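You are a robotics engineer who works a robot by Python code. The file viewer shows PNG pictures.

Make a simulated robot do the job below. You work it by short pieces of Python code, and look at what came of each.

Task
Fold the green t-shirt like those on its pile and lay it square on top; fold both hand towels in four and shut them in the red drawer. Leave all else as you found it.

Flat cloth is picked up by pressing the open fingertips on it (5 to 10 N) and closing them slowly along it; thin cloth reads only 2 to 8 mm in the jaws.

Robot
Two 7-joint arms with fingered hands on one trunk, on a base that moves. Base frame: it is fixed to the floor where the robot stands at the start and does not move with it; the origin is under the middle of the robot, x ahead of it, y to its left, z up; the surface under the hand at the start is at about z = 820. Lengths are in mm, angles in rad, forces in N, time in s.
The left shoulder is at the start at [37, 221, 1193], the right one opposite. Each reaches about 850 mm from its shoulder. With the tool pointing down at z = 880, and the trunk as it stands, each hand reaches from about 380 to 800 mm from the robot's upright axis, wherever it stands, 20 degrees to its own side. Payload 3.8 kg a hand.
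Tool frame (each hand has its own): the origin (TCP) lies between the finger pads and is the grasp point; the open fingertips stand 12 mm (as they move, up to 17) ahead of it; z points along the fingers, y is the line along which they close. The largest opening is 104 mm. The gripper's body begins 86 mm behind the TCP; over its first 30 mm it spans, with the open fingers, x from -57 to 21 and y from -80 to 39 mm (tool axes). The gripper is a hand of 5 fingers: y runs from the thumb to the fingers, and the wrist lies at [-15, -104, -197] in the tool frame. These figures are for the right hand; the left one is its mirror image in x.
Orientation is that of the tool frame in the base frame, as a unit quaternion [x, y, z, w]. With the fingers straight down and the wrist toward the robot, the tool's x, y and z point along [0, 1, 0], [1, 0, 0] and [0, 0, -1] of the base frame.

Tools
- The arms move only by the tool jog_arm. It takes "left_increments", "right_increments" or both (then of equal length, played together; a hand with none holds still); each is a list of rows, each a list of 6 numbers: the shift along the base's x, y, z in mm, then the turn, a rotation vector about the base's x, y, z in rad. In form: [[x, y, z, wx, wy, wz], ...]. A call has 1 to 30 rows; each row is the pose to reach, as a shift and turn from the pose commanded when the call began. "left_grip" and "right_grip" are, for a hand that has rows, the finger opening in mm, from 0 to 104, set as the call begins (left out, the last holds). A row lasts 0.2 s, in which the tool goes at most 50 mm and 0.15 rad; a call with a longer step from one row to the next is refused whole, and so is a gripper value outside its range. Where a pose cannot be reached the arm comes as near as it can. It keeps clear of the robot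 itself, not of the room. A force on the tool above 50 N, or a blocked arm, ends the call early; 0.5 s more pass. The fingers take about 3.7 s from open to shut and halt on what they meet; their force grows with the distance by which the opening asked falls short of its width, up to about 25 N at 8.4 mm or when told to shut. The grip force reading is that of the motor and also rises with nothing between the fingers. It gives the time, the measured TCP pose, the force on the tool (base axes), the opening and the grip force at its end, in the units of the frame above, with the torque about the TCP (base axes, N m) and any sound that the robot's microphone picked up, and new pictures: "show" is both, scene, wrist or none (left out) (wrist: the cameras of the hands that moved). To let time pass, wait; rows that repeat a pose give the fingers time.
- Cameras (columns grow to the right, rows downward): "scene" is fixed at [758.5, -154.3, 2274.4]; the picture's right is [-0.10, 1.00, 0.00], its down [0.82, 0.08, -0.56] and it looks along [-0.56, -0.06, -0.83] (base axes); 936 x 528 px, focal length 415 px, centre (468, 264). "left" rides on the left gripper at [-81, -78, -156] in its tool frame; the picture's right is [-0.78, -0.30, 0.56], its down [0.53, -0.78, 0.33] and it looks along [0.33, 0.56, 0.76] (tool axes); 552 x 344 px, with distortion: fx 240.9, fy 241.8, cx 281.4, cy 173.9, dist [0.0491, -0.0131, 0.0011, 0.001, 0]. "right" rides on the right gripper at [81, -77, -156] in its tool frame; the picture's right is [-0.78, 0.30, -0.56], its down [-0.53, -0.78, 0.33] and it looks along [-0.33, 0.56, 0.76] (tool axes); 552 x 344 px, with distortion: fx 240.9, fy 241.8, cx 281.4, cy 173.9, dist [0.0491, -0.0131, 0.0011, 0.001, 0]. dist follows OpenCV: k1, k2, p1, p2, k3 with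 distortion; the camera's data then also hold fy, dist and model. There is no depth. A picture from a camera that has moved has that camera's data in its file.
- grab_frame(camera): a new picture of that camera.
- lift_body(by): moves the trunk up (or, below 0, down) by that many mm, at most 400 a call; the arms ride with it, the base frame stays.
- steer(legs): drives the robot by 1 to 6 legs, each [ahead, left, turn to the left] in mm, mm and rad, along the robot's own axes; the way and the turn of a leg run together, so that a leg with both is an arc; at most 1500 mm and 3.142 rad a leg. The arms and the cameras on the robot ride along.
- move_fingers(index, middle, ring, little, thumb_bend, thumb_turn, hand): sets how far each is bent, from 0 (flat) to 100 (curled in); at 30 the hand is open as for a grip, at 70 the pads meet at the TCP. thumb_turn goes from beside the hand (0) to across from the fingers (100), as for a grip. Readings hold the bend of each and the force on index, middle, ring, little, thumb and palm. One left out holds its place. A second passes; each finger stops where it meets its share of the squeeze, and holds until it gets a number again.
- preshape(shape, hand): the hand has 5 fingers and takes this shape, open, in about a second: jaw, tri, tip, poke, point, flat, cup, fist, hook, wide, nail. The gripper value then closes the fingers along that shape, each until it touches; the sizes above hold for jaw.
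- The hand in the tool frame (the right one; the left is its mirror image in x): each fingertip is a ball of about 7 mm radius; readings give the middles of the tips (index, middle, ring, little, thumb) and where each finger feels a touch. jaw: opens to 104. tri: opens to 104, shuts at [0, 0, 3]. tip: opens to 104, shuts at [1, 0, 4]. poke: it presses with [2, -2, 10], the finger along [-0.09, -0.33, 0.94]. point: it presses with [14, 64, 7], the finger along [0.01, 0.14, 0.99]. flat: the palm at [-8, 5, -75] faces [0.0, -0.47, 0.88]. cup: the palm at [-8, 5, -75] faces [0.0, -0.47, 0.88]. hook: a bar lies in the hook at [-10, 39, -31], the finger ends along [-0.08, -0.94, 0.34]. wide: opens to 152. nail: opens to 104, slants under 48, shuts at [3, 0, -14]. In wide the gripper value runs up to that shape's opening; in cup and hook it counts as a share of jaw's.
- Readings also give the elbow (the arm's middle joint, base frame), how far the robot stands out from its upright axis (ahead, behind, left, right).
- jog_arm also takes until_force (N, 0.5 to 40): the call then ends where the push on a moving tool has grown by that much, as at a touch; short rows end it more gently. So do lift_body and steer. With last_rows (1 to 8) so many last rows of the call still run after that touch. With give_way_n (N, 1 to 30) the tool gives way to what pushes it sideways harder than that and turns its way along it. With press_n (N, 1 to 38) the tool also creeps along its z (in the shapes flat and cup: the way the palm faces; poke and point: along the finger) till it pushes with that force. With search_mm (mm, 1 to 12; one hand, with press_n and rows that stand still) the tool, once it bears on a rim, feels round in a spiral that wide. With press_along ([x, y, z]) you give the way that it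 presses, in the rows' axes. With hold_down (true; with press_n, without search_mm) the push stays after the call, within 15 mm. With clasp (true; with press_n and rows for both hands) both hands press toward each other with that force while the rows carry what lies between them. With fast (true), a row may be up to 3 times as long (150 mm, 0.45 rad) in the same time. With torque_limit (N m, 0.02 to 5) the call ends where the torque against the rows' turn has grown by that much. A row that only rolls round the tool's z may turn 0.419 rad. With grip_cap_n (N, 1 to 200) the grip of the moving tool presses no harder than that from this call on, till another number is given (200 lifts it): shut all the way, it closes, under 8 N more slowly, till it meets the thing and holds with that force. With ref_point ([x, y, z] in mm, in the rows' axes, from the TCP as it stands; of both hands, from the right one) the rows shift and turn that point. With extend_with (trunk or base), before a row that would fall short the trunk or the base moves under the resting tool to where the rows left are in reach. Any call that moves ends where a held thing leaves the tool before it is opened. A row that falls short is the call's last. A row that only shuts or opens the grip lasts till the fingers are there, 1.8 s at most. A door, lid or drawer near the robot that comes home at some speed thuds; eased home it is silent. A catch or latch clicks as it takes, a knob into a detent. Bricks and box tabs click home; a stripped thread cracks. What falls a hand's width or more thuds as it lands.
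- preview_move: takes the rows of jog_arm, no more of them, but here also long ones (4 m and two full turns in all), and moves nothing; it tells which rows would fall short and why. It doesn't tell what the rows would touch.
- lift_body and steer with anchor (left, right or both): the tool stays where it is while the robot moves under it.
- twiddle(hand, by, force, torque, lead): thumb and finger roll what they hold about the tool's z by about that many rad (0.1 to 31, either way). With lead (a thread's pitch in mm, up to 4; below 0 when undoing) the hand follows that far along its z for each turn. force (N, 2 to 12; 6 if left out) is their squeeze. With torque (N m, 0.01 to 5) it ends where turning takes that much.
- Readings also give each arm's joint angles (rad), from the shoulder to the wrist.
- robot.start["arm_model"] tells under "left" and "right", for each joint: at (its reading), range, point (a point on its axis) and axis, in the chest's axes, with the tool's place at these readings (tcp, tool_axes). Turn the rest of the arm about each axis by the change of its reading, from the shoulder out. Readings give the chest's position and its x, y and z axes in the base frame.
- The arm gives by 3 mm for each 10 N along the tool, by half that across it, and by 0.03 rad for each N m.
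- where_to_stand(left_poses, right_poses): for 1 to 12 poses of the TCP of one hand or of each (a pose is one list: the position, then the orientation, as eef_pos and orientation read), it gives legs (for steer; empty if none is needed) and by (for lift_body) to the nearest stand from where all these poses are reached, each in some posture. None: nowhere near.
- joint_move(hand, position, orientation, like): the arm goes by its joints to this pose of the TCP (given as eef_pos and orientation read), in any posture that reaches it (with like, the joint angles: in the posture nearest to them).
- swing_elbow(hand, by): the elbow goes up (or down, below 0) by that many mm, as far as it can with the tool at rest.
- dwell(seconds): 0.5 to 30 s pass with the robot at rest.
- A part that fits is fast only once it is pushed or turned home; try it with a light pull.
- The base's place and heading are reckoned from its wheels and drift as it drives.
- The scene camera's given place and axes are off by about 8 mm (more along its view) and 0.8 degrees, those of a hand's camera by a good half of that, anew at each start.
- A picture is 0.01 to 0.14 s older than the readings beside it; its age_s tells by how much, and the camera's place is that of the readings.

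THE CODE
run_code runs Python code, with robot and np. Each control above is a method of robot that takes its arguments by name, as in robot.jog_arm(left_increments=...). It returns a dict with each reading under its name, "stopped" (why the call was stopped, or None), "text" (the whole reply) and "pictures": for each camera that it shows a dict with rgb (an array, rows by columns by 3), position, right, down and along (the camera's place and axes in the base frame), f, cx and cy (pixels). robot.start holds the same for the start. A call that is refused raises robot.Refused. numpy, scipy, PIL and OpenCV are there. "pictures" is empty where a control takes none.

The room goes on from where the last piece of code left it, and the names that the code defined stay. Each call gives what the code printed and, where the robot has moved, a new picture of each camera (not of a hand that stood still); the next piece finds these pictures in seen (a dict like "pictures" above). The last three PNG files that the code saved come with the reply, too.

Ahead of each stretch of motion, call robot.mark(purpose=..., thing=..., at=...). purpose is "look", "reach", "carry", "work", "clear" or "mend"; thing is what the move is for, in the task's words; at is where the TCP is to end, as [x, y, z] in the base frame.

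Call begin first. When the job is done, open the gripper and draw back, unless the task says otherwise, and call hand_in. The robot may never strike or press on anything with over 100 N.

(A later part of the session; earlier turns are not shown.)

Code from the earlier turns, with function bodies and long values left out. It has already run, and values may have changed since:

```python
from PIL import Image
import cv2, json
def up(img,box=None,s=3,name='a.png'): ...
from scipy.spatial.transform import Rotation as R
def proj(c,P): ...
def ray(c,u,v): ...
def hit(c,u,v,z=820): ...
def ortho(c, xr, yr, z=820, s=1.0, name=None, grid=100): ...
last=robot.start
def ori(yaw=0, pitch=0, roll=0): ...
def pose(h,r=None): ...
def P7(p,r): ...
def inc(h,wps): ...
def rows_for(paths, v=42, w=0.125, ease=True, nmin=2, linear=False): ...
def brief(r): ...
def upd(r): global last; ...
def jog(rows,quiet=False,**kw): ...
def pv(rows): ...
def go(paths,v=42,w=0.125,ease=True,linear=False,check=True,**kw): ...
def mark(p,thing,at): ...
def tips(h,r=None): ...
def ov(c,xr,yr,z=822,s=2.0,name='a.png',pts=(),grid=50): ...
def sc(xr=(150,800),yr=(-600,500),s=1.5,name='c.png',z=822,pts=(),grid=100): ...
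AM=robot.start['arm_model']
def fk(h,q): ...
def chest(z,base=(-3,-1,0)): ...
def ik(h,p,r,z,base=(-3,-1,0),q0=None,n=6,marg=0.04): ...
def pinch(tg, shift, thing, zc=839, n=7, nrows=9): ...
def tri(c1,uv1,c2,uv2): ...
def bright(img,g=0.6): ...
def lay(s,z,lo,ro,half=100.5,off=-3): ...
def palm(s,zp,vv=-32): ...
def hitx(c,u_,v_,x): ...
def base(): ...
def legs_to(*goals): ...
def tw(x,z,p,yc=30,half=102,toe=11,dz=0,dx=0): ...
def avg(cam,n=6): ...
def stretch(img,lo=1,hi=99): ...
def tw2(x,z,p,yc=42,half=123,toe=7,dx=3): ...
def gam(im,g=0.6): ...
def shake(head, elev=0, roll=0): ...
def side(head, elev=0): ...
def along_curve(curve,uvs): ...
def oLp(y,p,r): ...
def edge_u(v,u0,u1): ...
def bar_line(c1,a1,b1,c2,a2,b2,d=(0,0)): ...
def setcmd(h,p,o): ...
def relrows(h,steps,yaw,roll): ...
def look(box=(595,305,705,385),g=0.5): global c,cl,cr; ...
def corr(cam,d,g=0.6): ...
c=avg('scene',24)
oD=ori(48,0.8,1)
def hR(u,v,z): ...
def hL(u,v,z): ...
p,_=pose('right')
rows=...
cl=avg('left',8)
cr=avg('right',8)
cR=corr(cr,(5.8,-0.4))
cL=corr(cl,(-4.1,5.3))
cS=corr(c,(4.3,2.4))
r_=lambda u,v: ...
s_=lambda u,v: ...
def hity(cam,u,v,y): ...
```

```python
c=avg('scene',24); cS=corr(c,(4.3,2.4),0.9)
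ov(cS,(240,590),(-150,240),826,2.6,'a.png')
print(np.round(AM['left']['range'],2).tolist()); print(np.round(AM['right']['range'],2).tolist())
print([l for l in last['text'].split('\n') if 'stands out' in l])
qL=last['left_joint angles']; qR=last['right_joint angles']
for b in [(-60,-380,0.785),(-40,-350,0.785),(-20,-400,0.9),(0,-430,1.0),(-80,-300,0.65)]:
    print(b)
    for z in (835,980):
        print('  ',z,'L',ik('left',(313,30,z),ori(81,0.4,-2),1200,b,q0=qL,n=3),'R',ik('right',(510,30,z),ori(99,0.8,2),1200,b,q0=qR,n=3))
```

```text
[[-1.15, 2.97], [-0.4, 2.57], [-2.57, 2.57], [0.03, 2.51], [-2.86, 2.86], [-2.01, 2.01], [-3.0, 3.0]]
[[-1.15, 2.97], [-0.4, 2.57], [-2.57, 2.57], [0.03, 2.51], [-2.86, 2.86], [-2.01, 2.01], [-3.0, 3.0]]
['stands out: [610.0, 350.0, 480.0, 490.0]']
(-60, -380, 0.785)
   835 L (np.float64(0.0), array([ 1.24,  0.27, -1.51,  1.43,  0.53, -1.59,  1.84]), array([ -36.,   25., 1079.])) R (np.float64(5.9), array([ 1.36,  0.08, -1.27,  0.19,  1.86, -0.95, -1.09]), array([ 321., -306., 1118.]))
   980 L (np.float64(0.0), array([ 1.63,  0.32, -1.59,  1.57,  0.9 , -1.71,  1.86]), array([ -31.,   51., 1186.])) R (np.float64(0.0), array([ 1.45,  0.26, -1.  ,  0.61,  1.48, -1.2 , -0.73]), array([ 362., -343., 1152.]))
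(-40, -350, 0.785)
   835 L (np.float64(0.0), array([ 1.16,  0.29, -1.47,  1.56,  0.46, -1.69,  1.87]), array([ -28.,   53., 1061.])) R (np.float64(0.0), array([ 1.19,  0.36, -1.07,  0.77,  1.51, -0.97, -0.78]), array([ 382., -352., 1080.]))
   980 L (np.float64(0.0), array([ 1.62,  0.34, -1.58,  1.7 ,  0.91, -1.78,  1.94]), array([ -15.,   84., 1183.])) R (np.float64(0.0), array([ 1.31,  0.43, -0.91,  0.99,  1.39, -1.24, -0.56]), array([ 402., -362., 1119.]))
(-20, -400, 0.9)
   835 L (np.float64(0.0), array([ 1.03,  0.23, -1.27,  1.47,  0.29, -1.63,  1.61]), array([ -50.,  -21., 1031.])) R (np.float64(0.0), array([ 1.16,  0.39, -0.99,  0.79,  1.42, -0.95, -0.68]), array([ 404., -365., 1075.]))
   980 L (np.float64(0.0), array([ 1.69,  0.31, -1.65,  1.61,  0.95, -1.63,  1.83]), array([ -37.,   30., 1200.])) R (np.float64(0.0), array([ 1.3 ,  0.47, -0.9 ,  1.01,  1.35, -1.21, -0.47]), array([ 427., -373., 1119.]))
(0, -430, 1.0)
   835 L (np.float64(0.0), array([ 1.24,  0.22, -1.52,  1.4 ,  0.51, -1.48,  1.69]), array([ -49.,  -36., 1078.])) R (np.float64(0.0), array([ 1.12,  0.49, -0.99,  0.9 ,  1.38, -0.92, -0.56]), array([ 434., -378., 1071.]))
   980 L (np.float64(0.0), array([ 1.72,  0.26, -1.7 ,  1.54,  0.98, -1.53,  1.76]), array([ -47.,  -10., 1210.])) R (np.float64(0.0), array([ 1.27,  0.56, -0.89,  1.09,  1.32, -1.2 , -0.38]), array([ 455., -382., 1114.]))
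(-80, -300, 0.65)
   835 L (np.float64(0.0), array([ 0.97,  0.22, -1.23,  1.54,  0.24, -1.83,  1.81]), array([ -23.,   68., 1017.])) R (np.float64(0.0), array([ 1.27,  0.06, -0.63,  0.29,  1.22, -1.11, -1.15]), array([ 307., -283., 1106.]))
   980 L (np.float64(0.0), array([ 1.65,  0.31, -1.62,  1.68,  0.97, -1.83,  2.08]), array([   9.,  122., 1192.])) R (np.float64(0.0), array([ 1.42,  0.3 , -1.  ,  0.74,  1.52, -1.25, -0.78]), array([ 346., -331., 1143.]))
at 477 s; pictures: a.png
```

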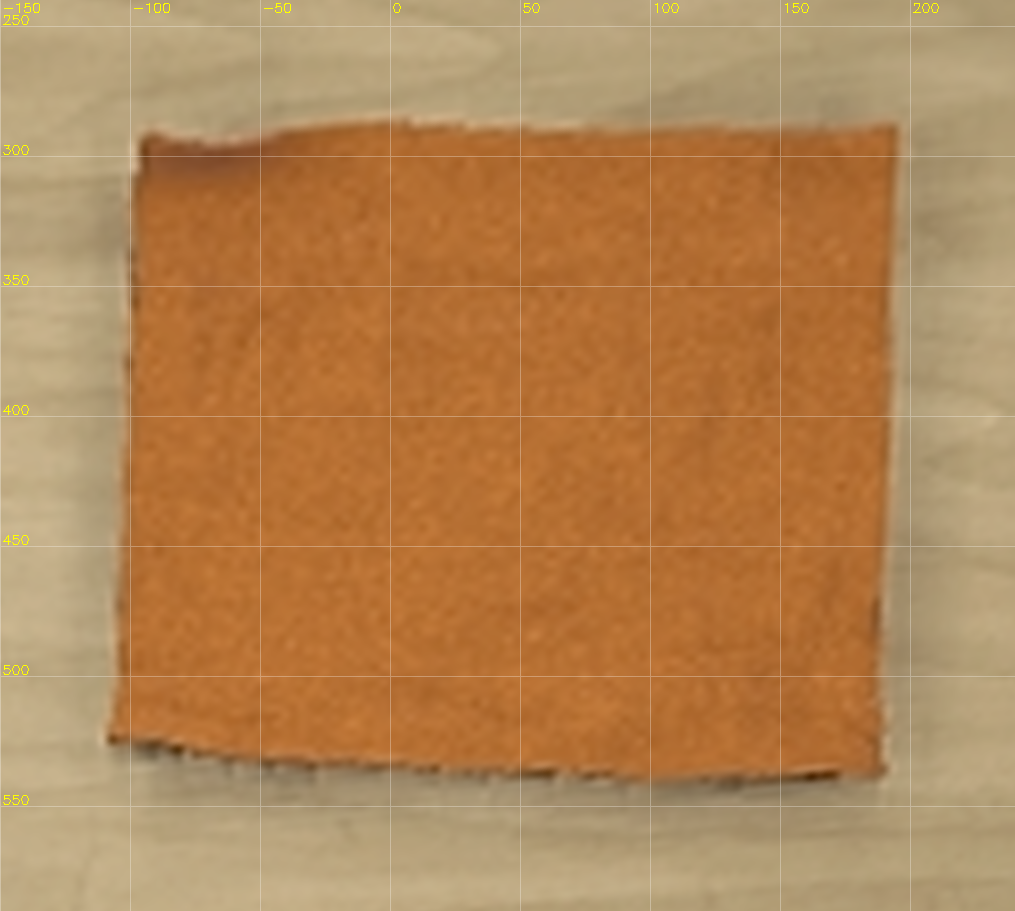

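```python
BO=np.array([-55,-345,0.8])
def carry_frame(p,o,b_from,b_to):
    q=R.from_euler('z',b_to[2]-b_from[2])
    return q.apply(np.array(p,float)-[b_from[0],b_from[1],0])+[b_to[0],b_to[1],0], q*o
oLo=ori(90+1.5-9,0.4,-2); oRo=ori(90+1.5+9,0.8,2)
hl=carry_frame((312,36,885),oLo,BO,base()); hr=carry_frame((511,30,885),oRo,BO,base())
print(hl[0],hr[0])
P={'left':[((48,590,885),ori(3,0,0)),(((hl[0][0]+48)/2,525,888),ori(20,0,-1)),hl],
   'right':[((15,362,868),oD),((120,345,890),ori(52,0.8,1.5)),hr]}
rows=rows_for(P,v=40); pv(rows)
def gaps(rows):
    out=[]
    for a,b in zip(rows['left'],rows['right']):
        G={}
        for h,x,s in(('left',a,-1),('right',b,1)):
            p,q=pose(h); p=p+x[:3]; q=R.from_rotvec(x[3:])*q
            G[h]=p+q.apply([[81*s,-77,-156],[-15*s,-104,-197],[-15*s,-20,-100],[0,0,0]])
        D=np.linalg.norm(G['left'][:,None]-G['right'][None],axis=2); out.append((int(D[0,0]),int(min(D[0,1:].min(),D[1:,0].min())),int(D[1:,1:].min())))
    return out
print(gaps(rows))
for z in (835,980):
    print(z,'L',ik('left',(313,36,z),oLo,1200,BO,q0=qL,n=3),'R',ik('right',(512,30,z),oRo,1200,BO,q0=qR,n=3))
print(legs_to(BO))
```

```text
[ 23.40817915 468.88855139 885.        ] [157.30727159 321.55208936 885.        ]
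9 rows: every row is in reach
[(200, 226, 254), (183, 206, 242), (159, 183, 225), (131, 173, 209), (110, 174, 201), (94, 178, 198), (84, 179, 198), (78, 179, 199), (75, 178, 199)]
835 L (np.float64(0.0), array([ 1.1 ,  0.21, -1.38,  1.46,  0.38, -1.7 ,  1.81]), array([ -34.,   38., 1047.])) R (np.float64(0.0), array([ 1.19,  0.34, -0.99,  0.68,  1.51, -1.02, -0.89]), array([ 366., -337., 1082.]))
980 L (np.float64(0.0), array([ 1.6 ,  0.26, -1.56,  1.6 ,  0.88, -1.79,  1.92]), array([ -19.,   77., 1178.])) R (np.float64(0.0), array([ 1.35,  0.45, -0.96,  0.92,  1.47, -1.24, -0.64]), array([ 392., -355., 1129.]))
[[102.43286213446969, -949.7339604635132, 0.803]]
at 477 s; pictures: scene
```

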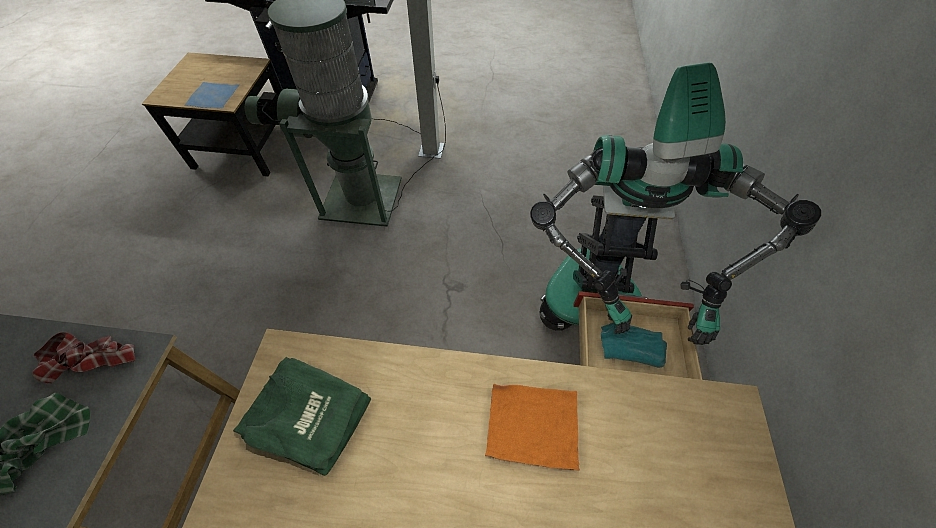

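```python
mark('reach','orange hand towel',(312,36,885))
r=jog(rows,left_grip=76,right_grip=76)
if not r['stopped']:
    r=upd(robot.steer(legs=legs_to(BO))); brief(r)
    look((440,330,640,490),0.8)
    cS=corr(c,(4.3,2.4),0.9)
    ov(cS,(200,600),(-180,260),826,2.2,'a.png')
    b1=ov(corr(cr,(5.8,-0.4),0.8),(250,580),(-130,220),828,2.0,None); b2=ov(corr(cl,(-4.1,5.3),0.8),(250,580),(-130,220),828,2.0,None)
    Image.fromarray(np.hstack([b2,b1])).save('c.png')
    print(tips('left')); print(tips('right'))
```

```text
t=478.8 stopped=None base=[-505.6, 468.3, -0.003] chest=[-507.7, 467.8, 1200.0]
 left: p=[23.8, 468.6, 885.7] q=[0.447, 0.894, -0.005, 0.016] F=[-0.1, -0.1, -0.2] w=75.5 gf=0.1 ff=[0.0, 0.0, 0.0, 0.0, 0.0, 0.1] j=[1.71, 0.187, -1.955, 1.536, 1.03, -1.484, 2.135] el=[-174.1, 714.3, 1199.9]
 right: p=[157.6, 321.4, 884.9] q=[0.302, 0.953, 0.01, -0.015] F=[-0.1, 0.1, -0.2] w=75.1 gf=0.1 ff=[0.1, 0.1, 0.0, 0.0, 0.1, 0.1] j=[1.283, 0.41, -1.105, 0.787, 1.587, -1.054, -0.787] el=[-207.0, 151.9, 1105.8]
 >> left joints allow a turn about the tool's z of: [1.396, -1.396]
 >> right joints allow a turn about the tool's z of: [2.269, -0.175]
 >> stops so far: 1
t=484.3 stopped=None base=[-46.9, -366.5, 0.821] chest=[-51.8, -367.2, 1200.0]
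 left: p=[305.4, 25.8, 885.3] q=[0.049, 0.999, 0.002, 0.017] F=[0.0, -0.3, 0.0] w=75.5 gf=0.1 ff=[0.0, 0.0, 0.0, 0.0, 0.1, 0.1] j=[1.71, 0.188, -1.957, 1.539, 1.028, -1.482, 2.135] el=[-8.2, 44.8, 1200.2]
 right: p=[504.3, 25.1, 885.2] q=[-0.108, 0.994, 0.003, -0.018] F=[-0.2, 0.0, 0.5] w=75.1 gf=0.0 ff=[0.0, 0.1, 0.1, 0.0, 0.1, 0.1] j=[1.281, 0.414, -1.105, 0.794, 1.585, -1.054, -0.782] el=[385.2, -358.8, 1106.1]
 >> stops so far: 1
 >> cut short: leg 1
[[315.26400851  69.76485393 882.13725511]
 [298.86202859  71.57857639 881.88139303]
 [282.35514977  73.18743923 884.12293536]
 [266.28786014  76.29190662 898.4900675 ]
 [301.20363627 -19.8926681  882.34862511]]
[[488.09769238  66.93553993 881.57469634]
 [505.73903871  71.01780181 881.44039307]
 [522.28532908  76.26928131 883.64997175]
 [536.40862722  78.81054265 898.75078102]
 [513.80669698 -19.15729861 881.55936374]]
at 484 s; pictures: scene, right, left, b.png, a.png, c.png
```

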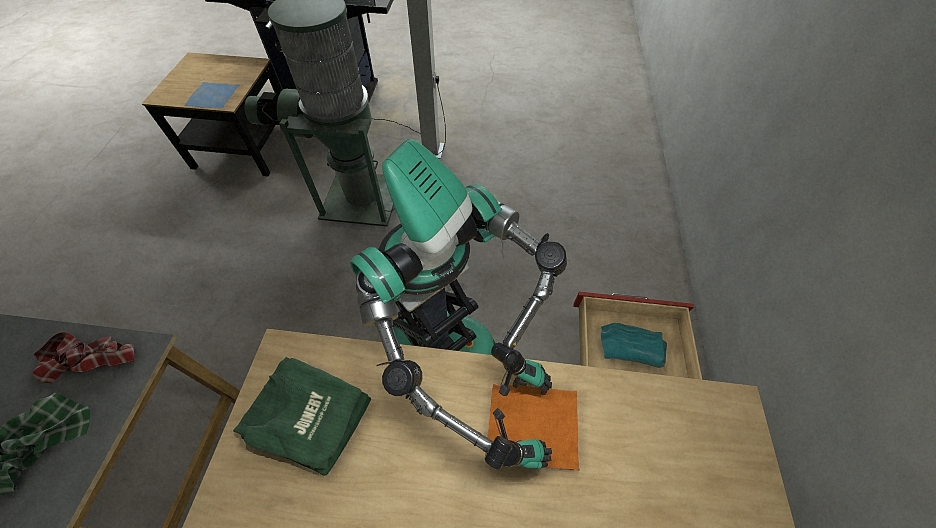

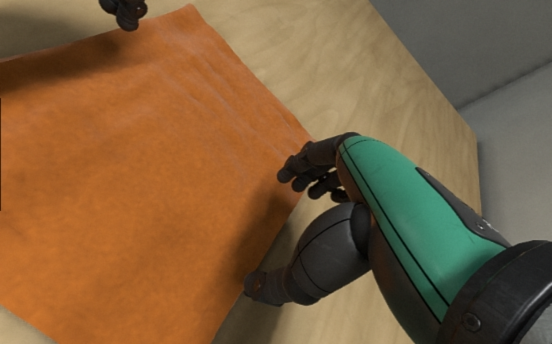

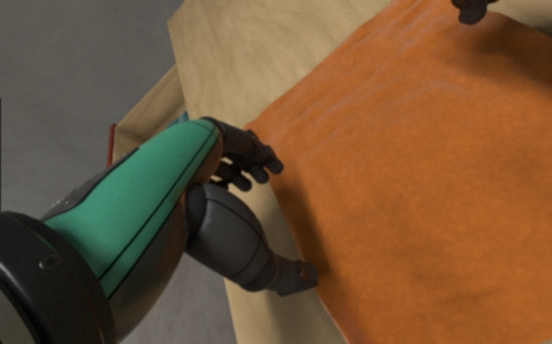

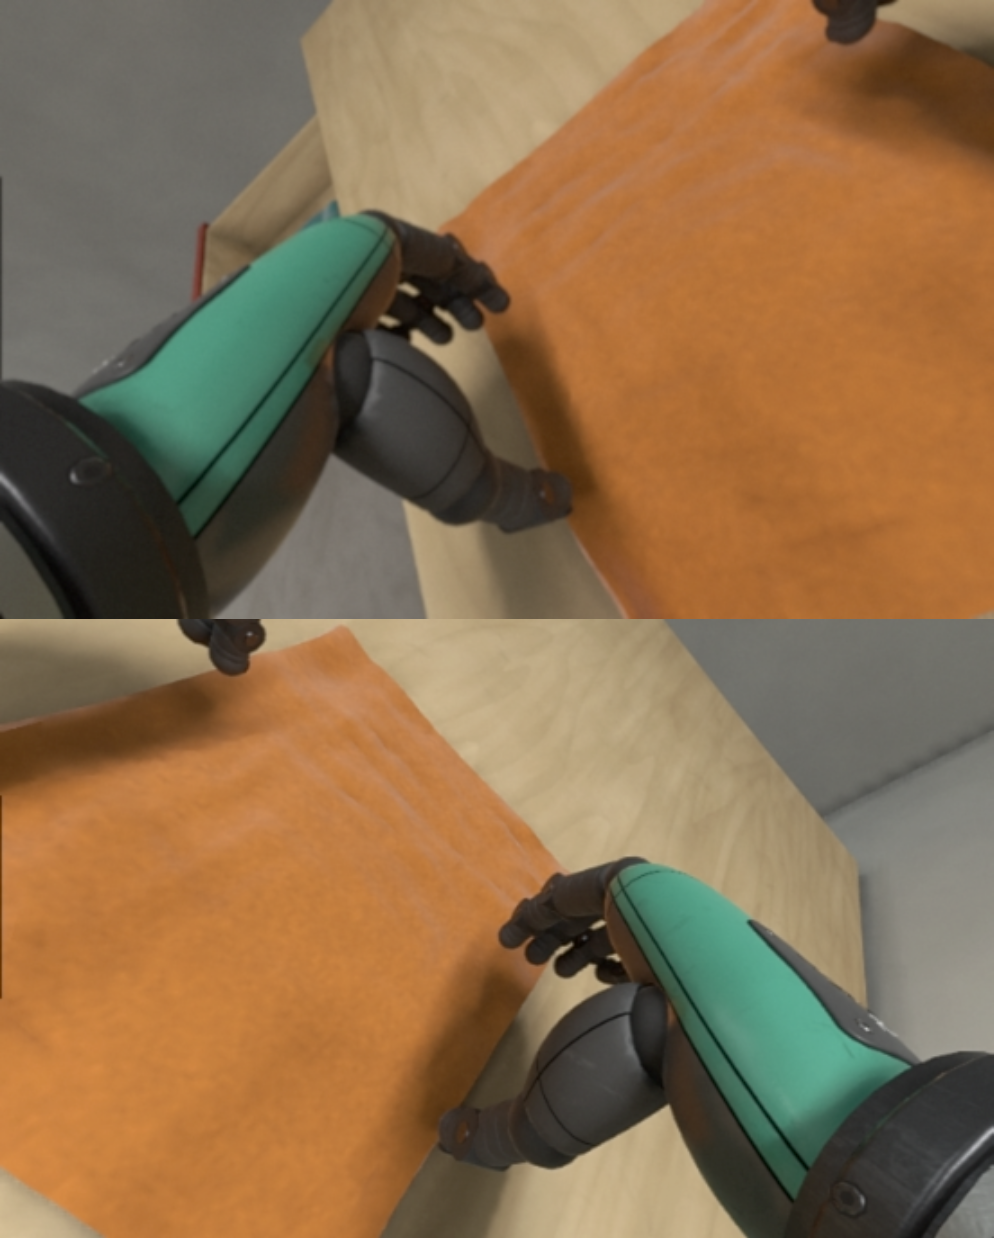

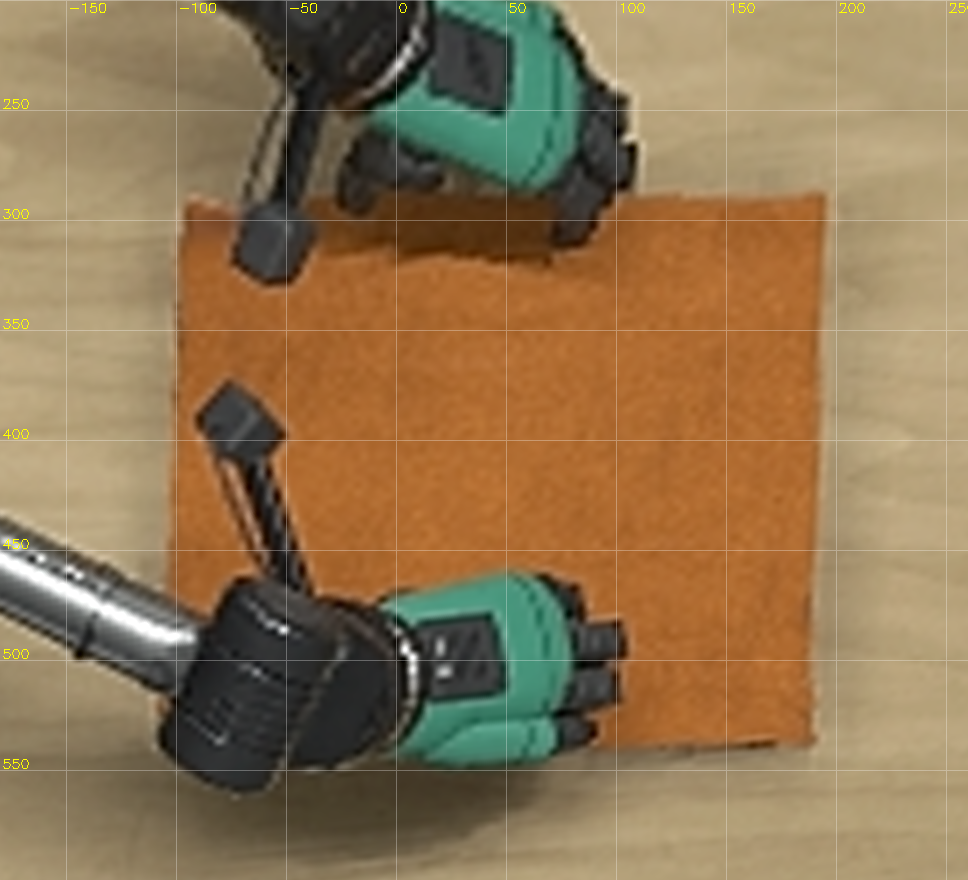

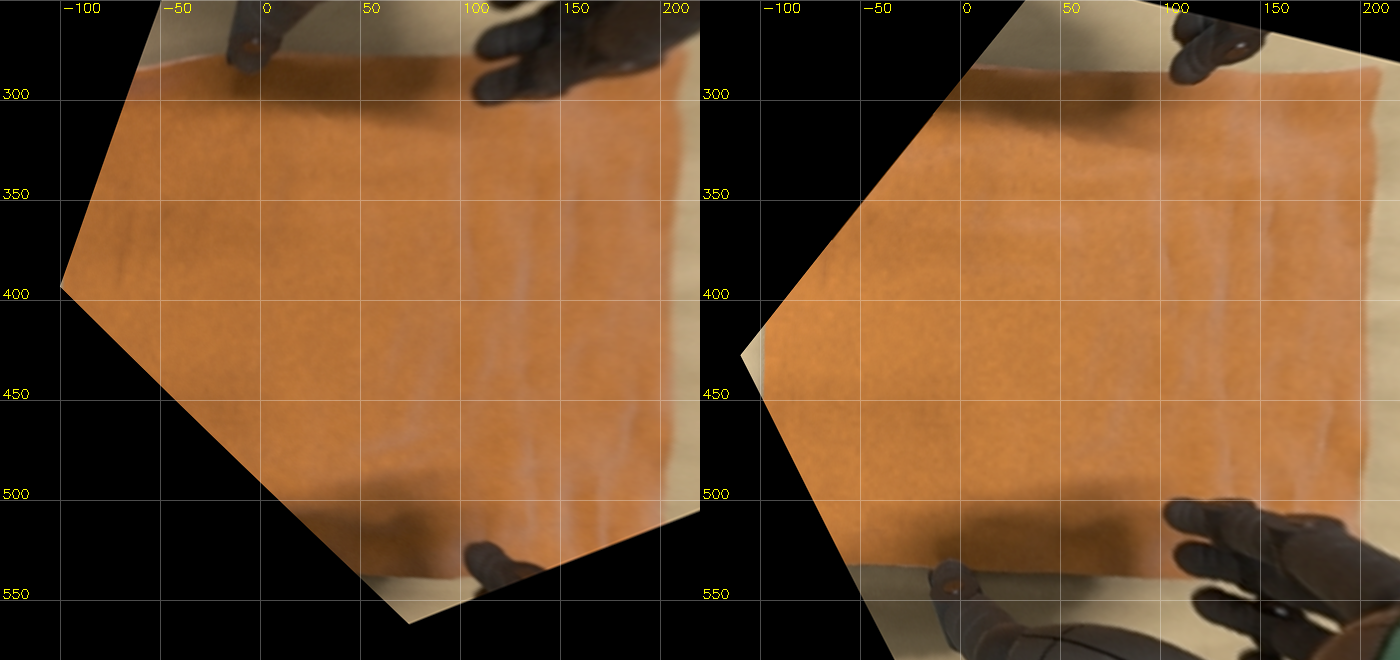

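```python
print(r['text']); print(r.keys())
up(gam(c['rgb'],0.55),(350,250,530,380),6,'a.png')
```

```text
t: 484.3
left_eef_pos: [305.4, 25.8, 885.3]
left_orientation: [0.049, 0.999, 0.002, 0.017]
left_ft_force: [0.0, -0.3, 0.0]
left_moment: [0.03, 0.01, 0.02]
left_width: 75.5
left_finger_force: 0.1
left_shape: jaw
left_bend: [41.0, 41.0, 41.0, 41.0, 41.0, 99.0]
left_finger forces: [0.0, 0.0, 0.0, 0.0, 0.1, 0.1]
left_fingertips: [[-5.4, 44.7, 3.6], [11.1, 44.9, 3.3], [27.6, 44.9, 0.5], [43.4, 46.5, -14.4], [-0.2, -45.9, 2.7]]
left_joint angles: [1.71, 0.188, -1.957, 1.539, 1.028, -1.482, 2.135]
left_elbow: [-8.2, 44.8, 1200.2]
right_eef_pos: [504.3, 25.1, 885.2]
right_orientation: [-0.108, 0.994, 0.003, -0.018]
right_ft_force: [-0.2, 0.0, 0.5]
right_moment: [-0.02, -0.04, -0.01]
right_width: 75.1
right_finger_force: 0.0
right_shape: jaw
right_bend: [41.0, 41.0, 41.0, 41.0, 42.0, 99.0]
right_finger forces: [0.0, 0.1, 0.1, 0.0, 0.1, 0.1]
right_fingertips: [[6.7, 44.3, 4.3], [-11.4, 44.5, 3.8], [-28.6, 46.1, 1.0], [-42.4, 45.7, -14.6], [0.1, -45.3, 3.2]]
right_joint angles: [1.281, 0.414, -1.105, 0.794, 1.585, -1.054, -0.782]
right_elbow: [385.2, -358.8, 1106.1]
trunk travel left (down, up): [-272.0, 185.0]
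robot x, y, heading: [-46.9, -366.5, 0.821]
stands out: [730.0, 340.0, 340.0, 390.0]
chest position: [-51.8, -367.2, 1200.0]
chest axes: [[0.6769, 0.7304, -0.0913], [-0.7335, 0.6797, -0.0006], [0.0616, 0.0674, 0.9958]]
stops so far: 1
cut short: leg 1
dict_keys(['stopped', 'text', 't', 'left_eef_pos', 'left_orientation', 'left_ft_force', 'left_moment', 'left_width', 'left_finger_force', 'left_shape', 'left_bend', 'left_finger forces', 'left_fingertips', 'left_joint angles', 'left_elbow', 'right_eef_pos', 'right_orientation', 'right_ft_force', 'right_moment', 'right_width', 'right_finger_force', 'right_shape', 'right_bend', 'right_finger forces', 'right_fingertips', 'right_joint angles', 'right_elbow', 'trunk travel left (down, up)', 'robot x, y, heading', 'stands out', 'chest position', 'chest axes', 'stops so far', 'cut short', 'pictures'])
at 484 s; pictures: a.png
```

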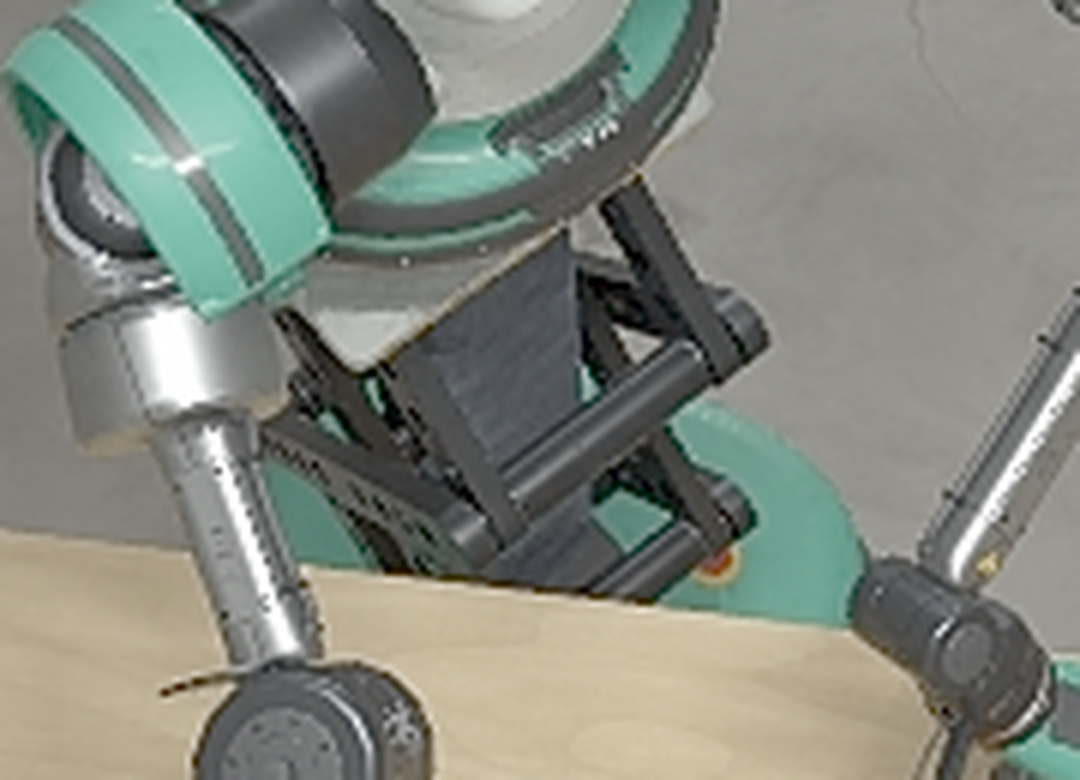

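```python
oLo=ori(89-9,0.5,-2); oRo=ori(89+9,0.7,2)
r=pinch({'left':((307,39,842),oLo),'right':((504,32,842),oRo)},{'left':(0,0),'right':(0,0)},'orange hand towel',n=9,nrows=15)
print(tips('left')); print(tips('right'))
look((440,330,640,490),0.8)
cS=corr(c,(4.3,2.4),0.9)
ov(cS,(200,600),(-180,260),826,2.2,'a.png')
```

```text
left touch [307.4, 38.7, 836.8] [-1.0, 0.0, 8.6]
right touch [503.4, 31.1, 833.7] [0.9, 0.0, 7.2]
t=494.1 stopped=None base=[-46.8, -366.6, 0.821] chest=[-53.0, -369.5, 1200.0]
 left: p=[308.2, 37.9, 837.4] q=[0.089, 0.996, 0.005, 0.019] F=[1.3, -1.1, 9.2] w=0.0 gf=25.1 ff=[0.0, 0.0, 0.0, 0.0, 0.0, 0.0] j=[1.62, 0.19, -2.002, 1.47, 0.922, -1.363, 2.086] el=[-10.1, 44.0, 1172.1]
 right: p=[502.4, 31.8, 834.7] q=[-0.072, 0.997, 0.005, -0.017] F=[-1.6, -0.9, 8.5] w=0.0 gf=25.0 ff=[0.0, 0.0, 0.0, 0.0, 0.0, 0.0] j=[1.22, 0.337, -1.094, 0.674, 1.552, -0.948, -0.796] el=[369.0, -345.0, 1087.3]
 >> left joints allow a turn about the tool's z of: [1.396, -1.222]
 >> right joints allow a turn about the tool's z of: [1.92, -0.175]
 >> stops so far: 1
[[315.33371931  40.1164233  834.08827589]
 [299.01977641  45.71624475 832.39202508]
 [280.68686334  45.10839969 835.68061486]
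 [265.62462745  47.64808197 848.22370314]
 [305.13663167  20.0161021  833.06041818]]
[[494.96753389  34.00672512 830.67150005]
 [514.04091517  35.56372512 830.32239024]
 [529.6716013   34.64881897 834.17655654]
 [544.24872402  39.85729094 845.21781158]
 [506.15580011  15.32497751 830.0430053 ]]
at 494 s; pictures: scene, right, left, b.png, a.png
```

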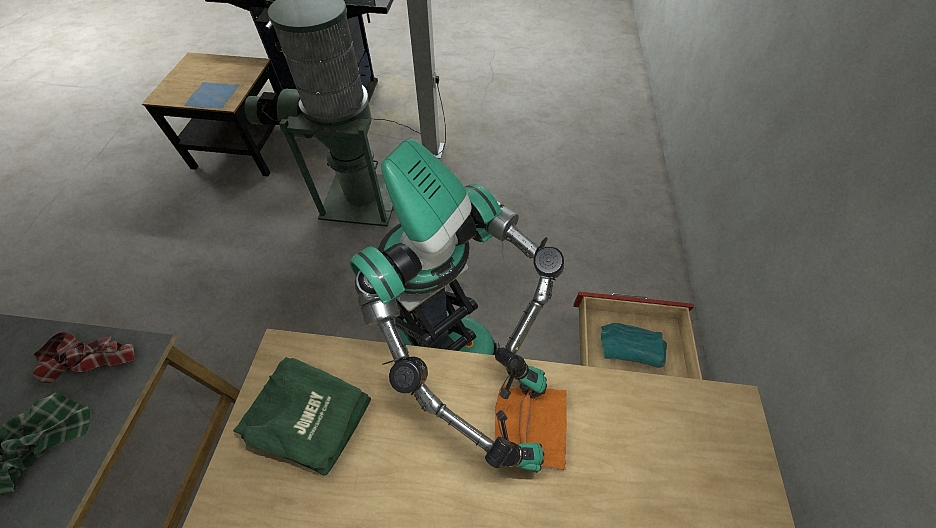

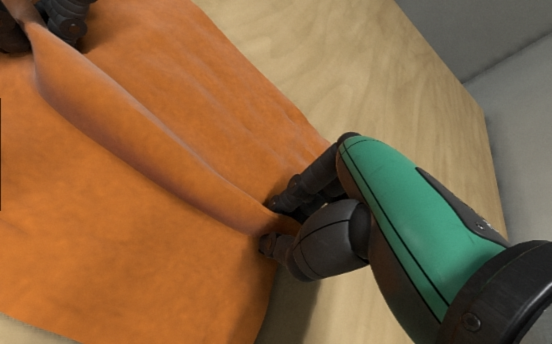

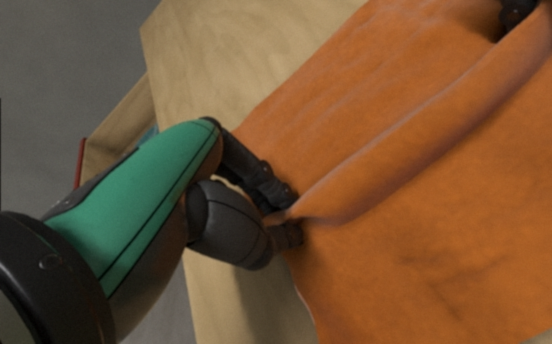

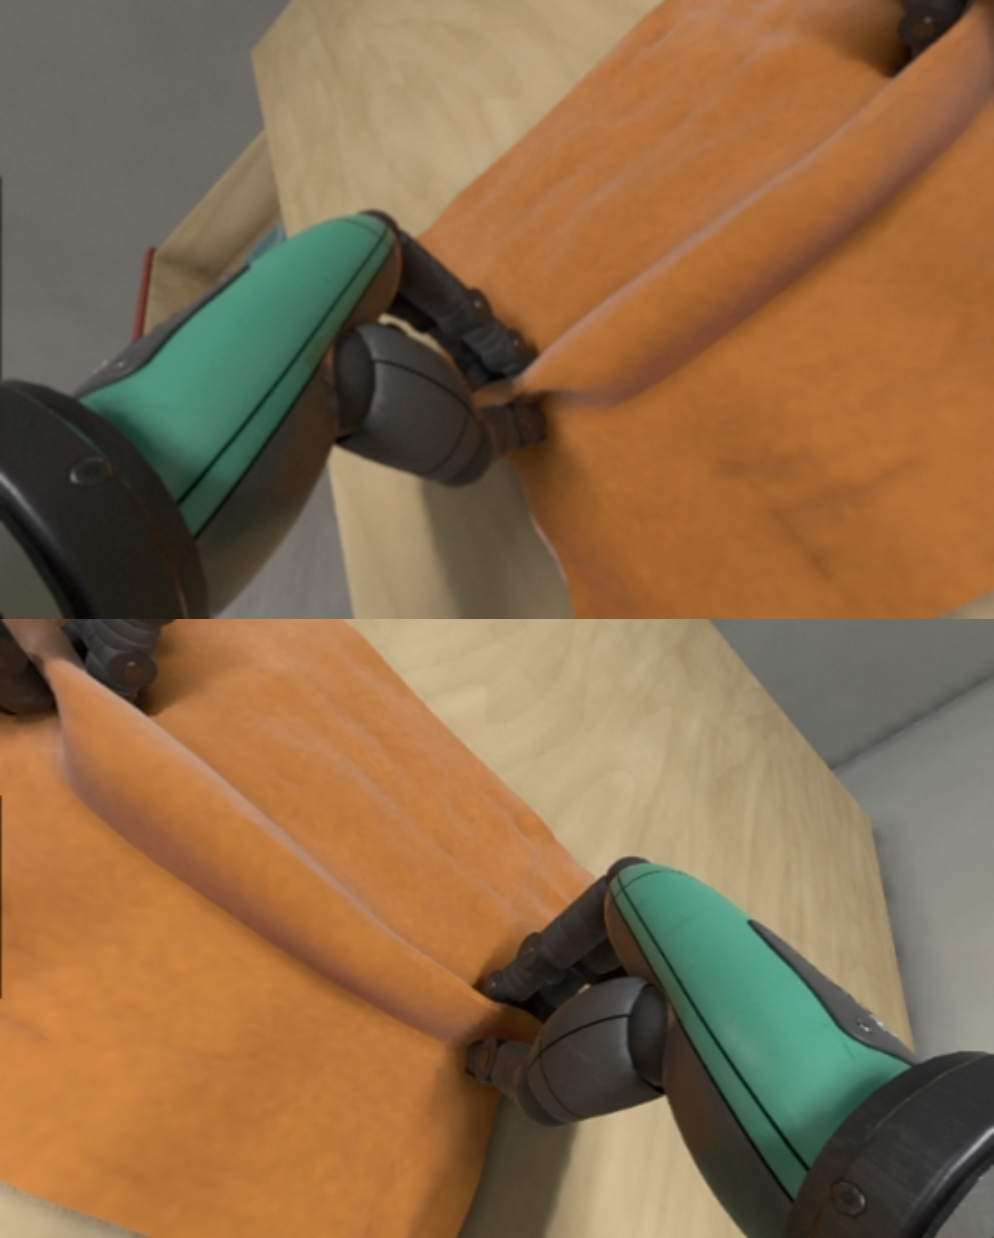

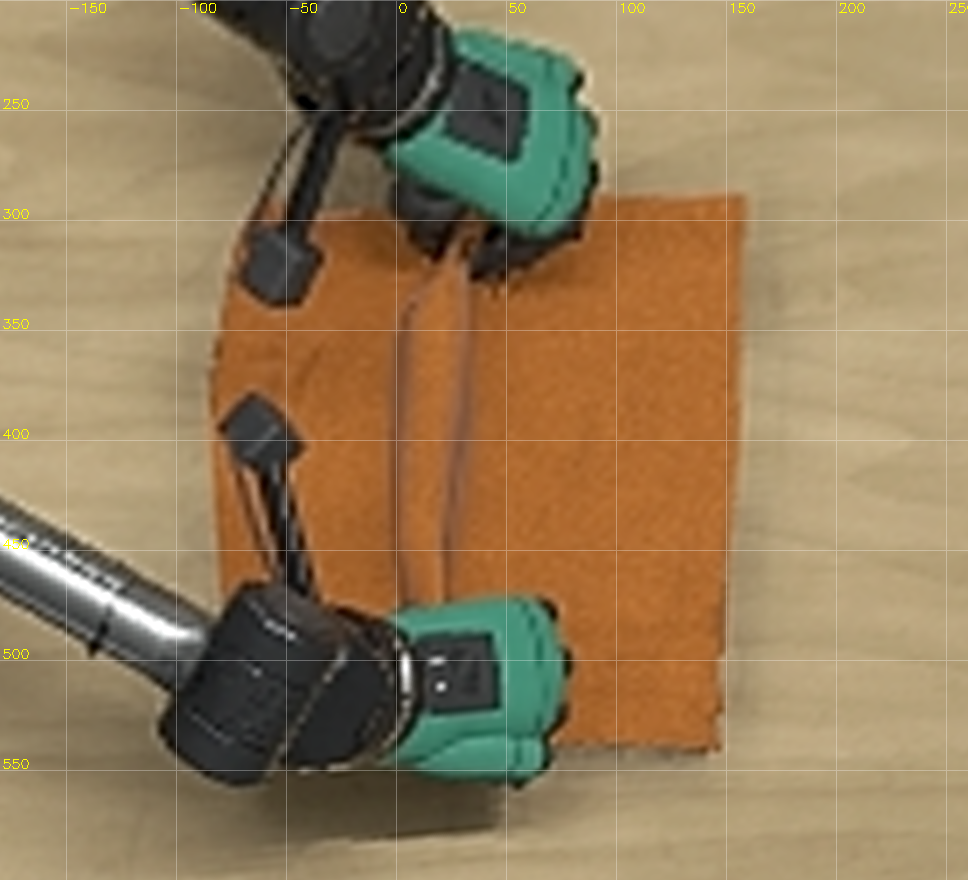

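```python
mark('work','orange hand towel',(307,36,900))
go({'left':[((307,37,906),oLo)],'right':[((503,31,904),oRo)]},v=13)
print(tips('left')[[0,1,4]]); print(tips('right')[[0,1,4]])
look((440,330,640,490),0.8)
cS=corr(c,(4.3,2.4),0.9)
ov(cS,(200,600),(-180,260),826,2.2,'a.png')
```

```text
t=496.1 stopped=None base=[-46.8, -366.6, 0.821] chest=[-51.1, -367.8, 1199.8]
 left: p=[306.8, 37.4, 901.9] q=[0.084, 0.996, 0.0, 0.018] F=[1.4, -0.1, -0.1] w=0.0 gf=25.4 ff=[0.0, 0.0, 0.0, 0.0, 0.0, 0.0] j=[1.73, 0.244, -1.927, 1.571, 1.012, -1.456, 2.042] el=[-21.1, 53.9, 1205.9]
 right: p=[504.1, 30.8, 898.0] q=[-0.07, 0.997, 0.005, -0.019] F=[-1.5, 0.7, 0.2] w=0.0 gf=25.1 ff=[0.0, 0.1, 0.0, 0.0, 0.1, 0.0] j=[1.281, 0.426, -1.082, 0.855, 1.51, -1.042, -0.646] el=[386.9, -363.0, 1106.0]
 >> left joints allow a turn about the tool's z of: [1.396, -1.396]
 >> right joints allow a turn about the tool's z of: [2.094, -0.175]
 >> stops so far: 1
[[313.90242066  39.6528079  898.54582688]
 [297.52975037  45.07580419 896.8408991 ]
 [304.32222542  20.18366774 897.96064263]]
[[496.66025348  33.03481955 894.00053087]
 [515.73811147  34.51594374 893.57437874]
 [506.19753556  14.79040624 893.59849434]]
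at 497 s; pictures: scene, right, left, b.png, a.png
```

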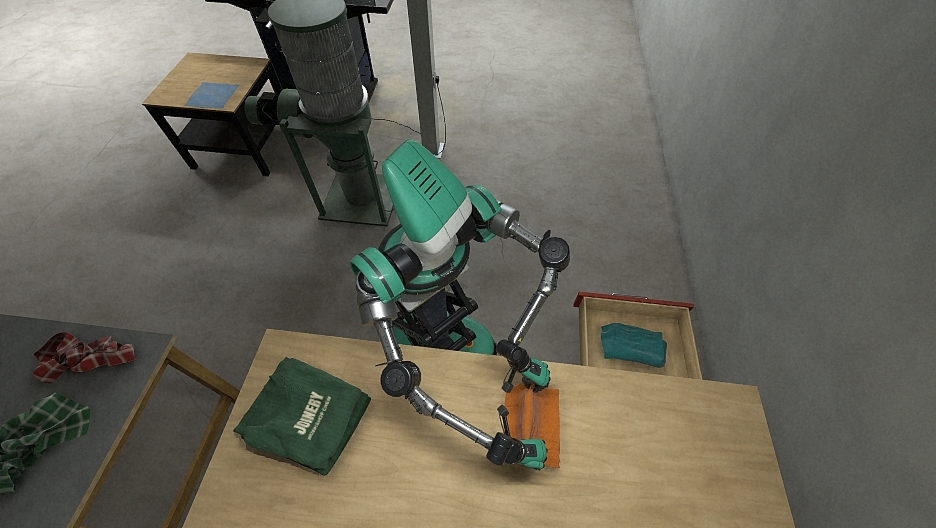

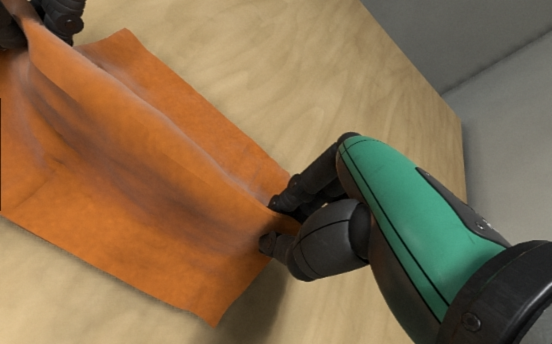

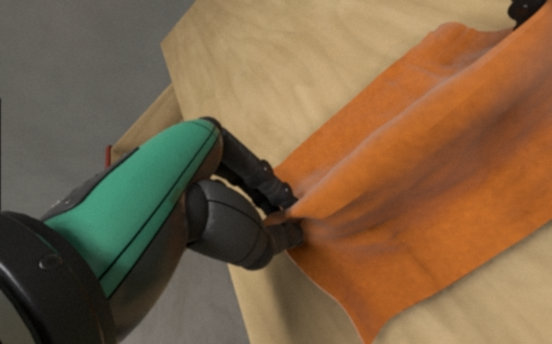

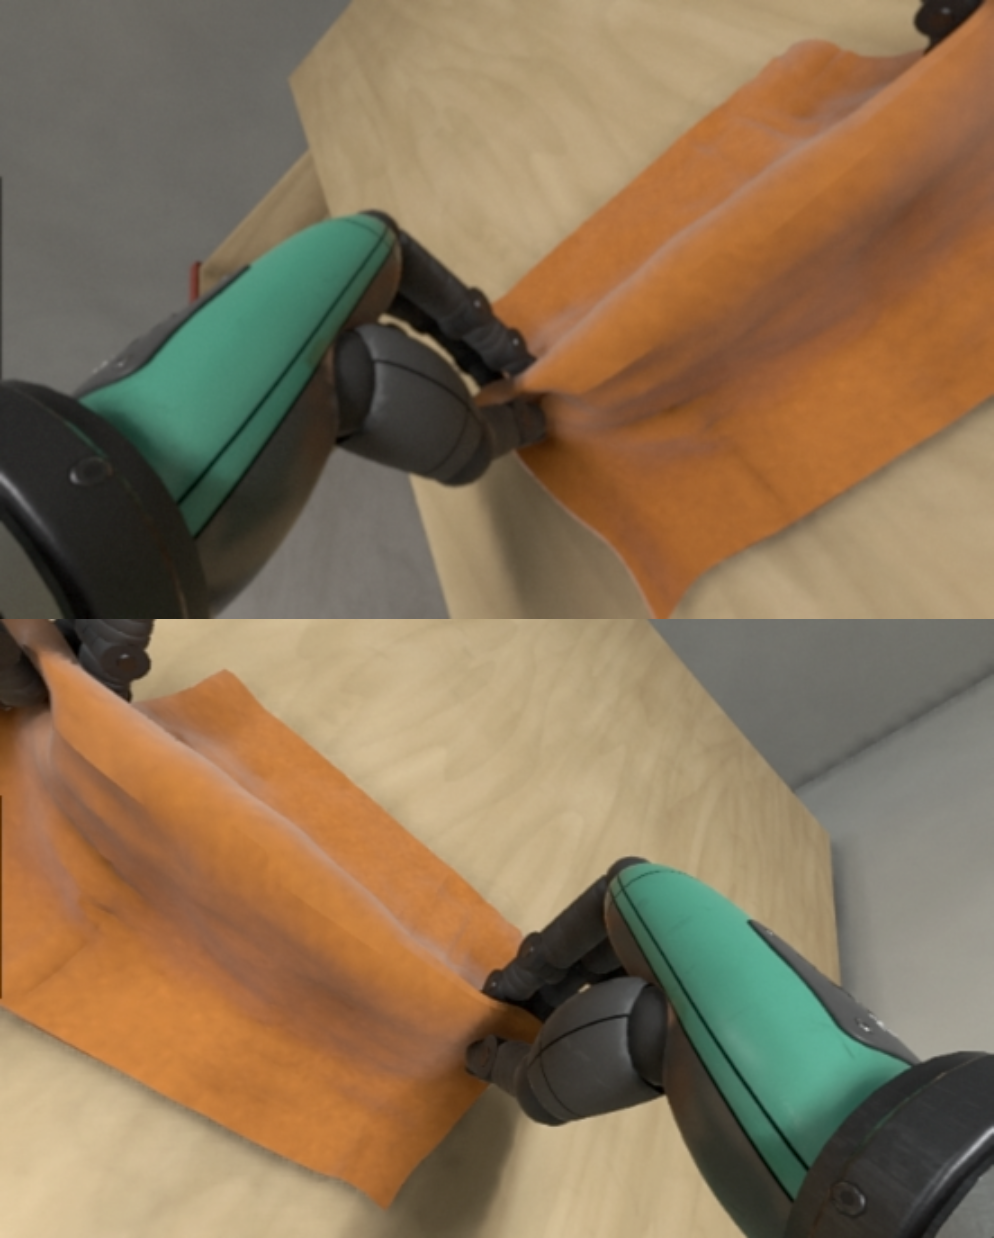

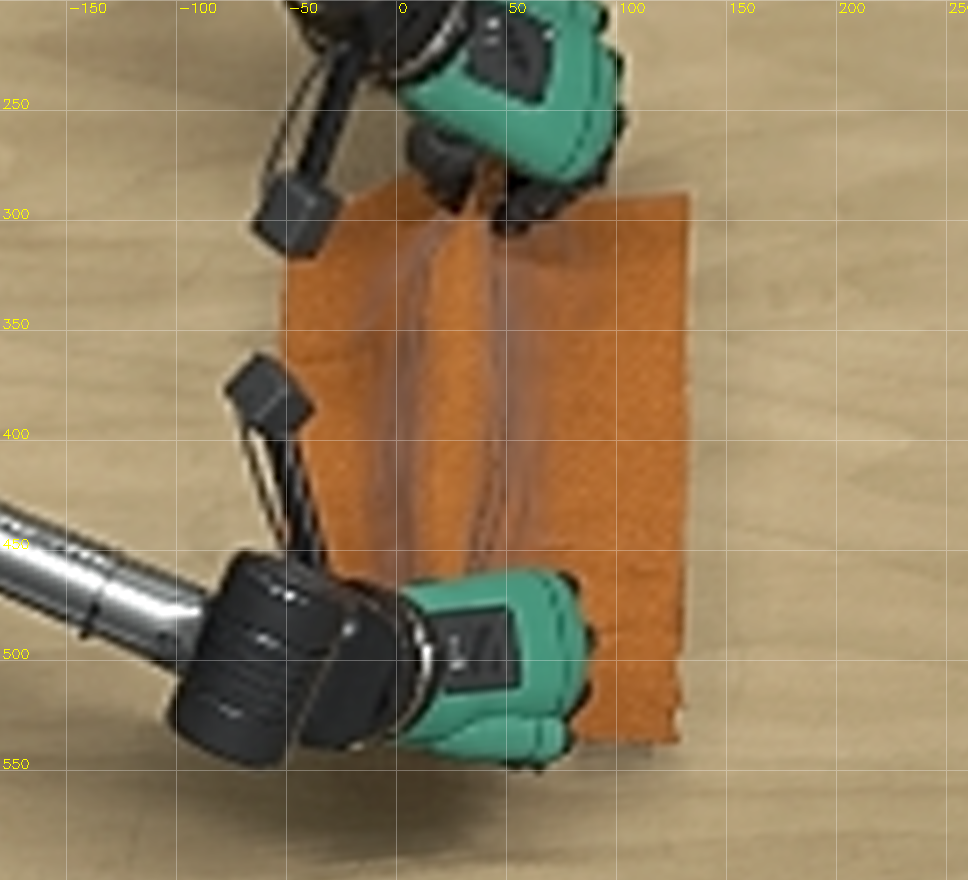

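```python
pl,ql=pose('left'); pr,qr=pose('right')
ctr=(pl+pr)/2; half=(pl-pr)/2; half[2]=0; half*=(np.linalg.norm(half)-1.2)/np.linalg.norm(half)
ang0=np.degrees(np.arctan2(half[1],half[0])); b=base(); dang=np.degrees(b[2])+90-1-ang0
print(ang0,dang,np.linalg.norm(half)*2)
tgt=np.array([b[0]+600*np.cos(b[2]),b[1]+600*np.sin(b[2]),990])
P={'left':[],'right':[]}
for f,z in ((0,950),(0.12,978),(0.4,990),(0.7,990),(1,990)):
    q=R.from_euler('z',dang*f,degrees=True); cc=ctr+(tgt-ctr)*f; cc[2]=z
    P['left'].append((cc+q.apply(half),q*oLo)); P['right'].append((cc-q.apply(half),q*oRo))
rows=rows_for(P,v=22,w=0.09); pv(rows); print(gaps(rows))
mark('carry','orange hand towel',P['left'][-1][0])
r=jog(rows)
look((430,320,630,480),0.8)
```

```text
178.08407913081615 -42.044244150575565 195.01035940395835
13 rows: every row is in reach
[(72, 176, 196), (71, 176, 196), (70, 175, 195), (70, 175, 194), (70, 175, 194), (70, 175, 194), (70, 175, 195), (70, 175, 195), (70, 175, 195), (70, 175, 194), (70, 174, 194), (70, 174, 194), (70, 175, 195)]
t=499.6 stopped=None base=[-46.8, -366.6, 0.821] chest=[-51.3, -368.0, 1200.3]
 left: p=[291.8, 140.4, 989.0] q=[0.439, 0.898, -0.003, 0.014] F=[0.5, -0.9, -0.4] w=0.0 gf=24.8 ff=[0.0, 0.1, 0.0, 0.0, 0.0, 0.0] j=[1.854, 0.642, -1.855, 1.607, 1.199, -0.949, 0.988] el=[-129.9, 97.0, 1236.8]
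 right: p=[432.6, 4.9, 990.9] q=[0.293, 0.956, 0.012, -0.013] F=[-0.5, 0.5, 0.1] w=0.0 gf=25.1 ff=[0.0, 0.1, 0.1, 0.0, 0.1, 0.0] j=[1.374, 0.665, -1.229, 1.641, 0.909, -1.244, 0.812] el=[417.1, -420.9, 1135.9]
 >> left joints allow a turn about the tool's z of: [1.745, -1.92]
 >> right joints allow a turn about the tool's z of: [1.92, -1.745]
 >> stops so far: 1
at 501 s; pictures: scene, right, left, a.png, b.png
```

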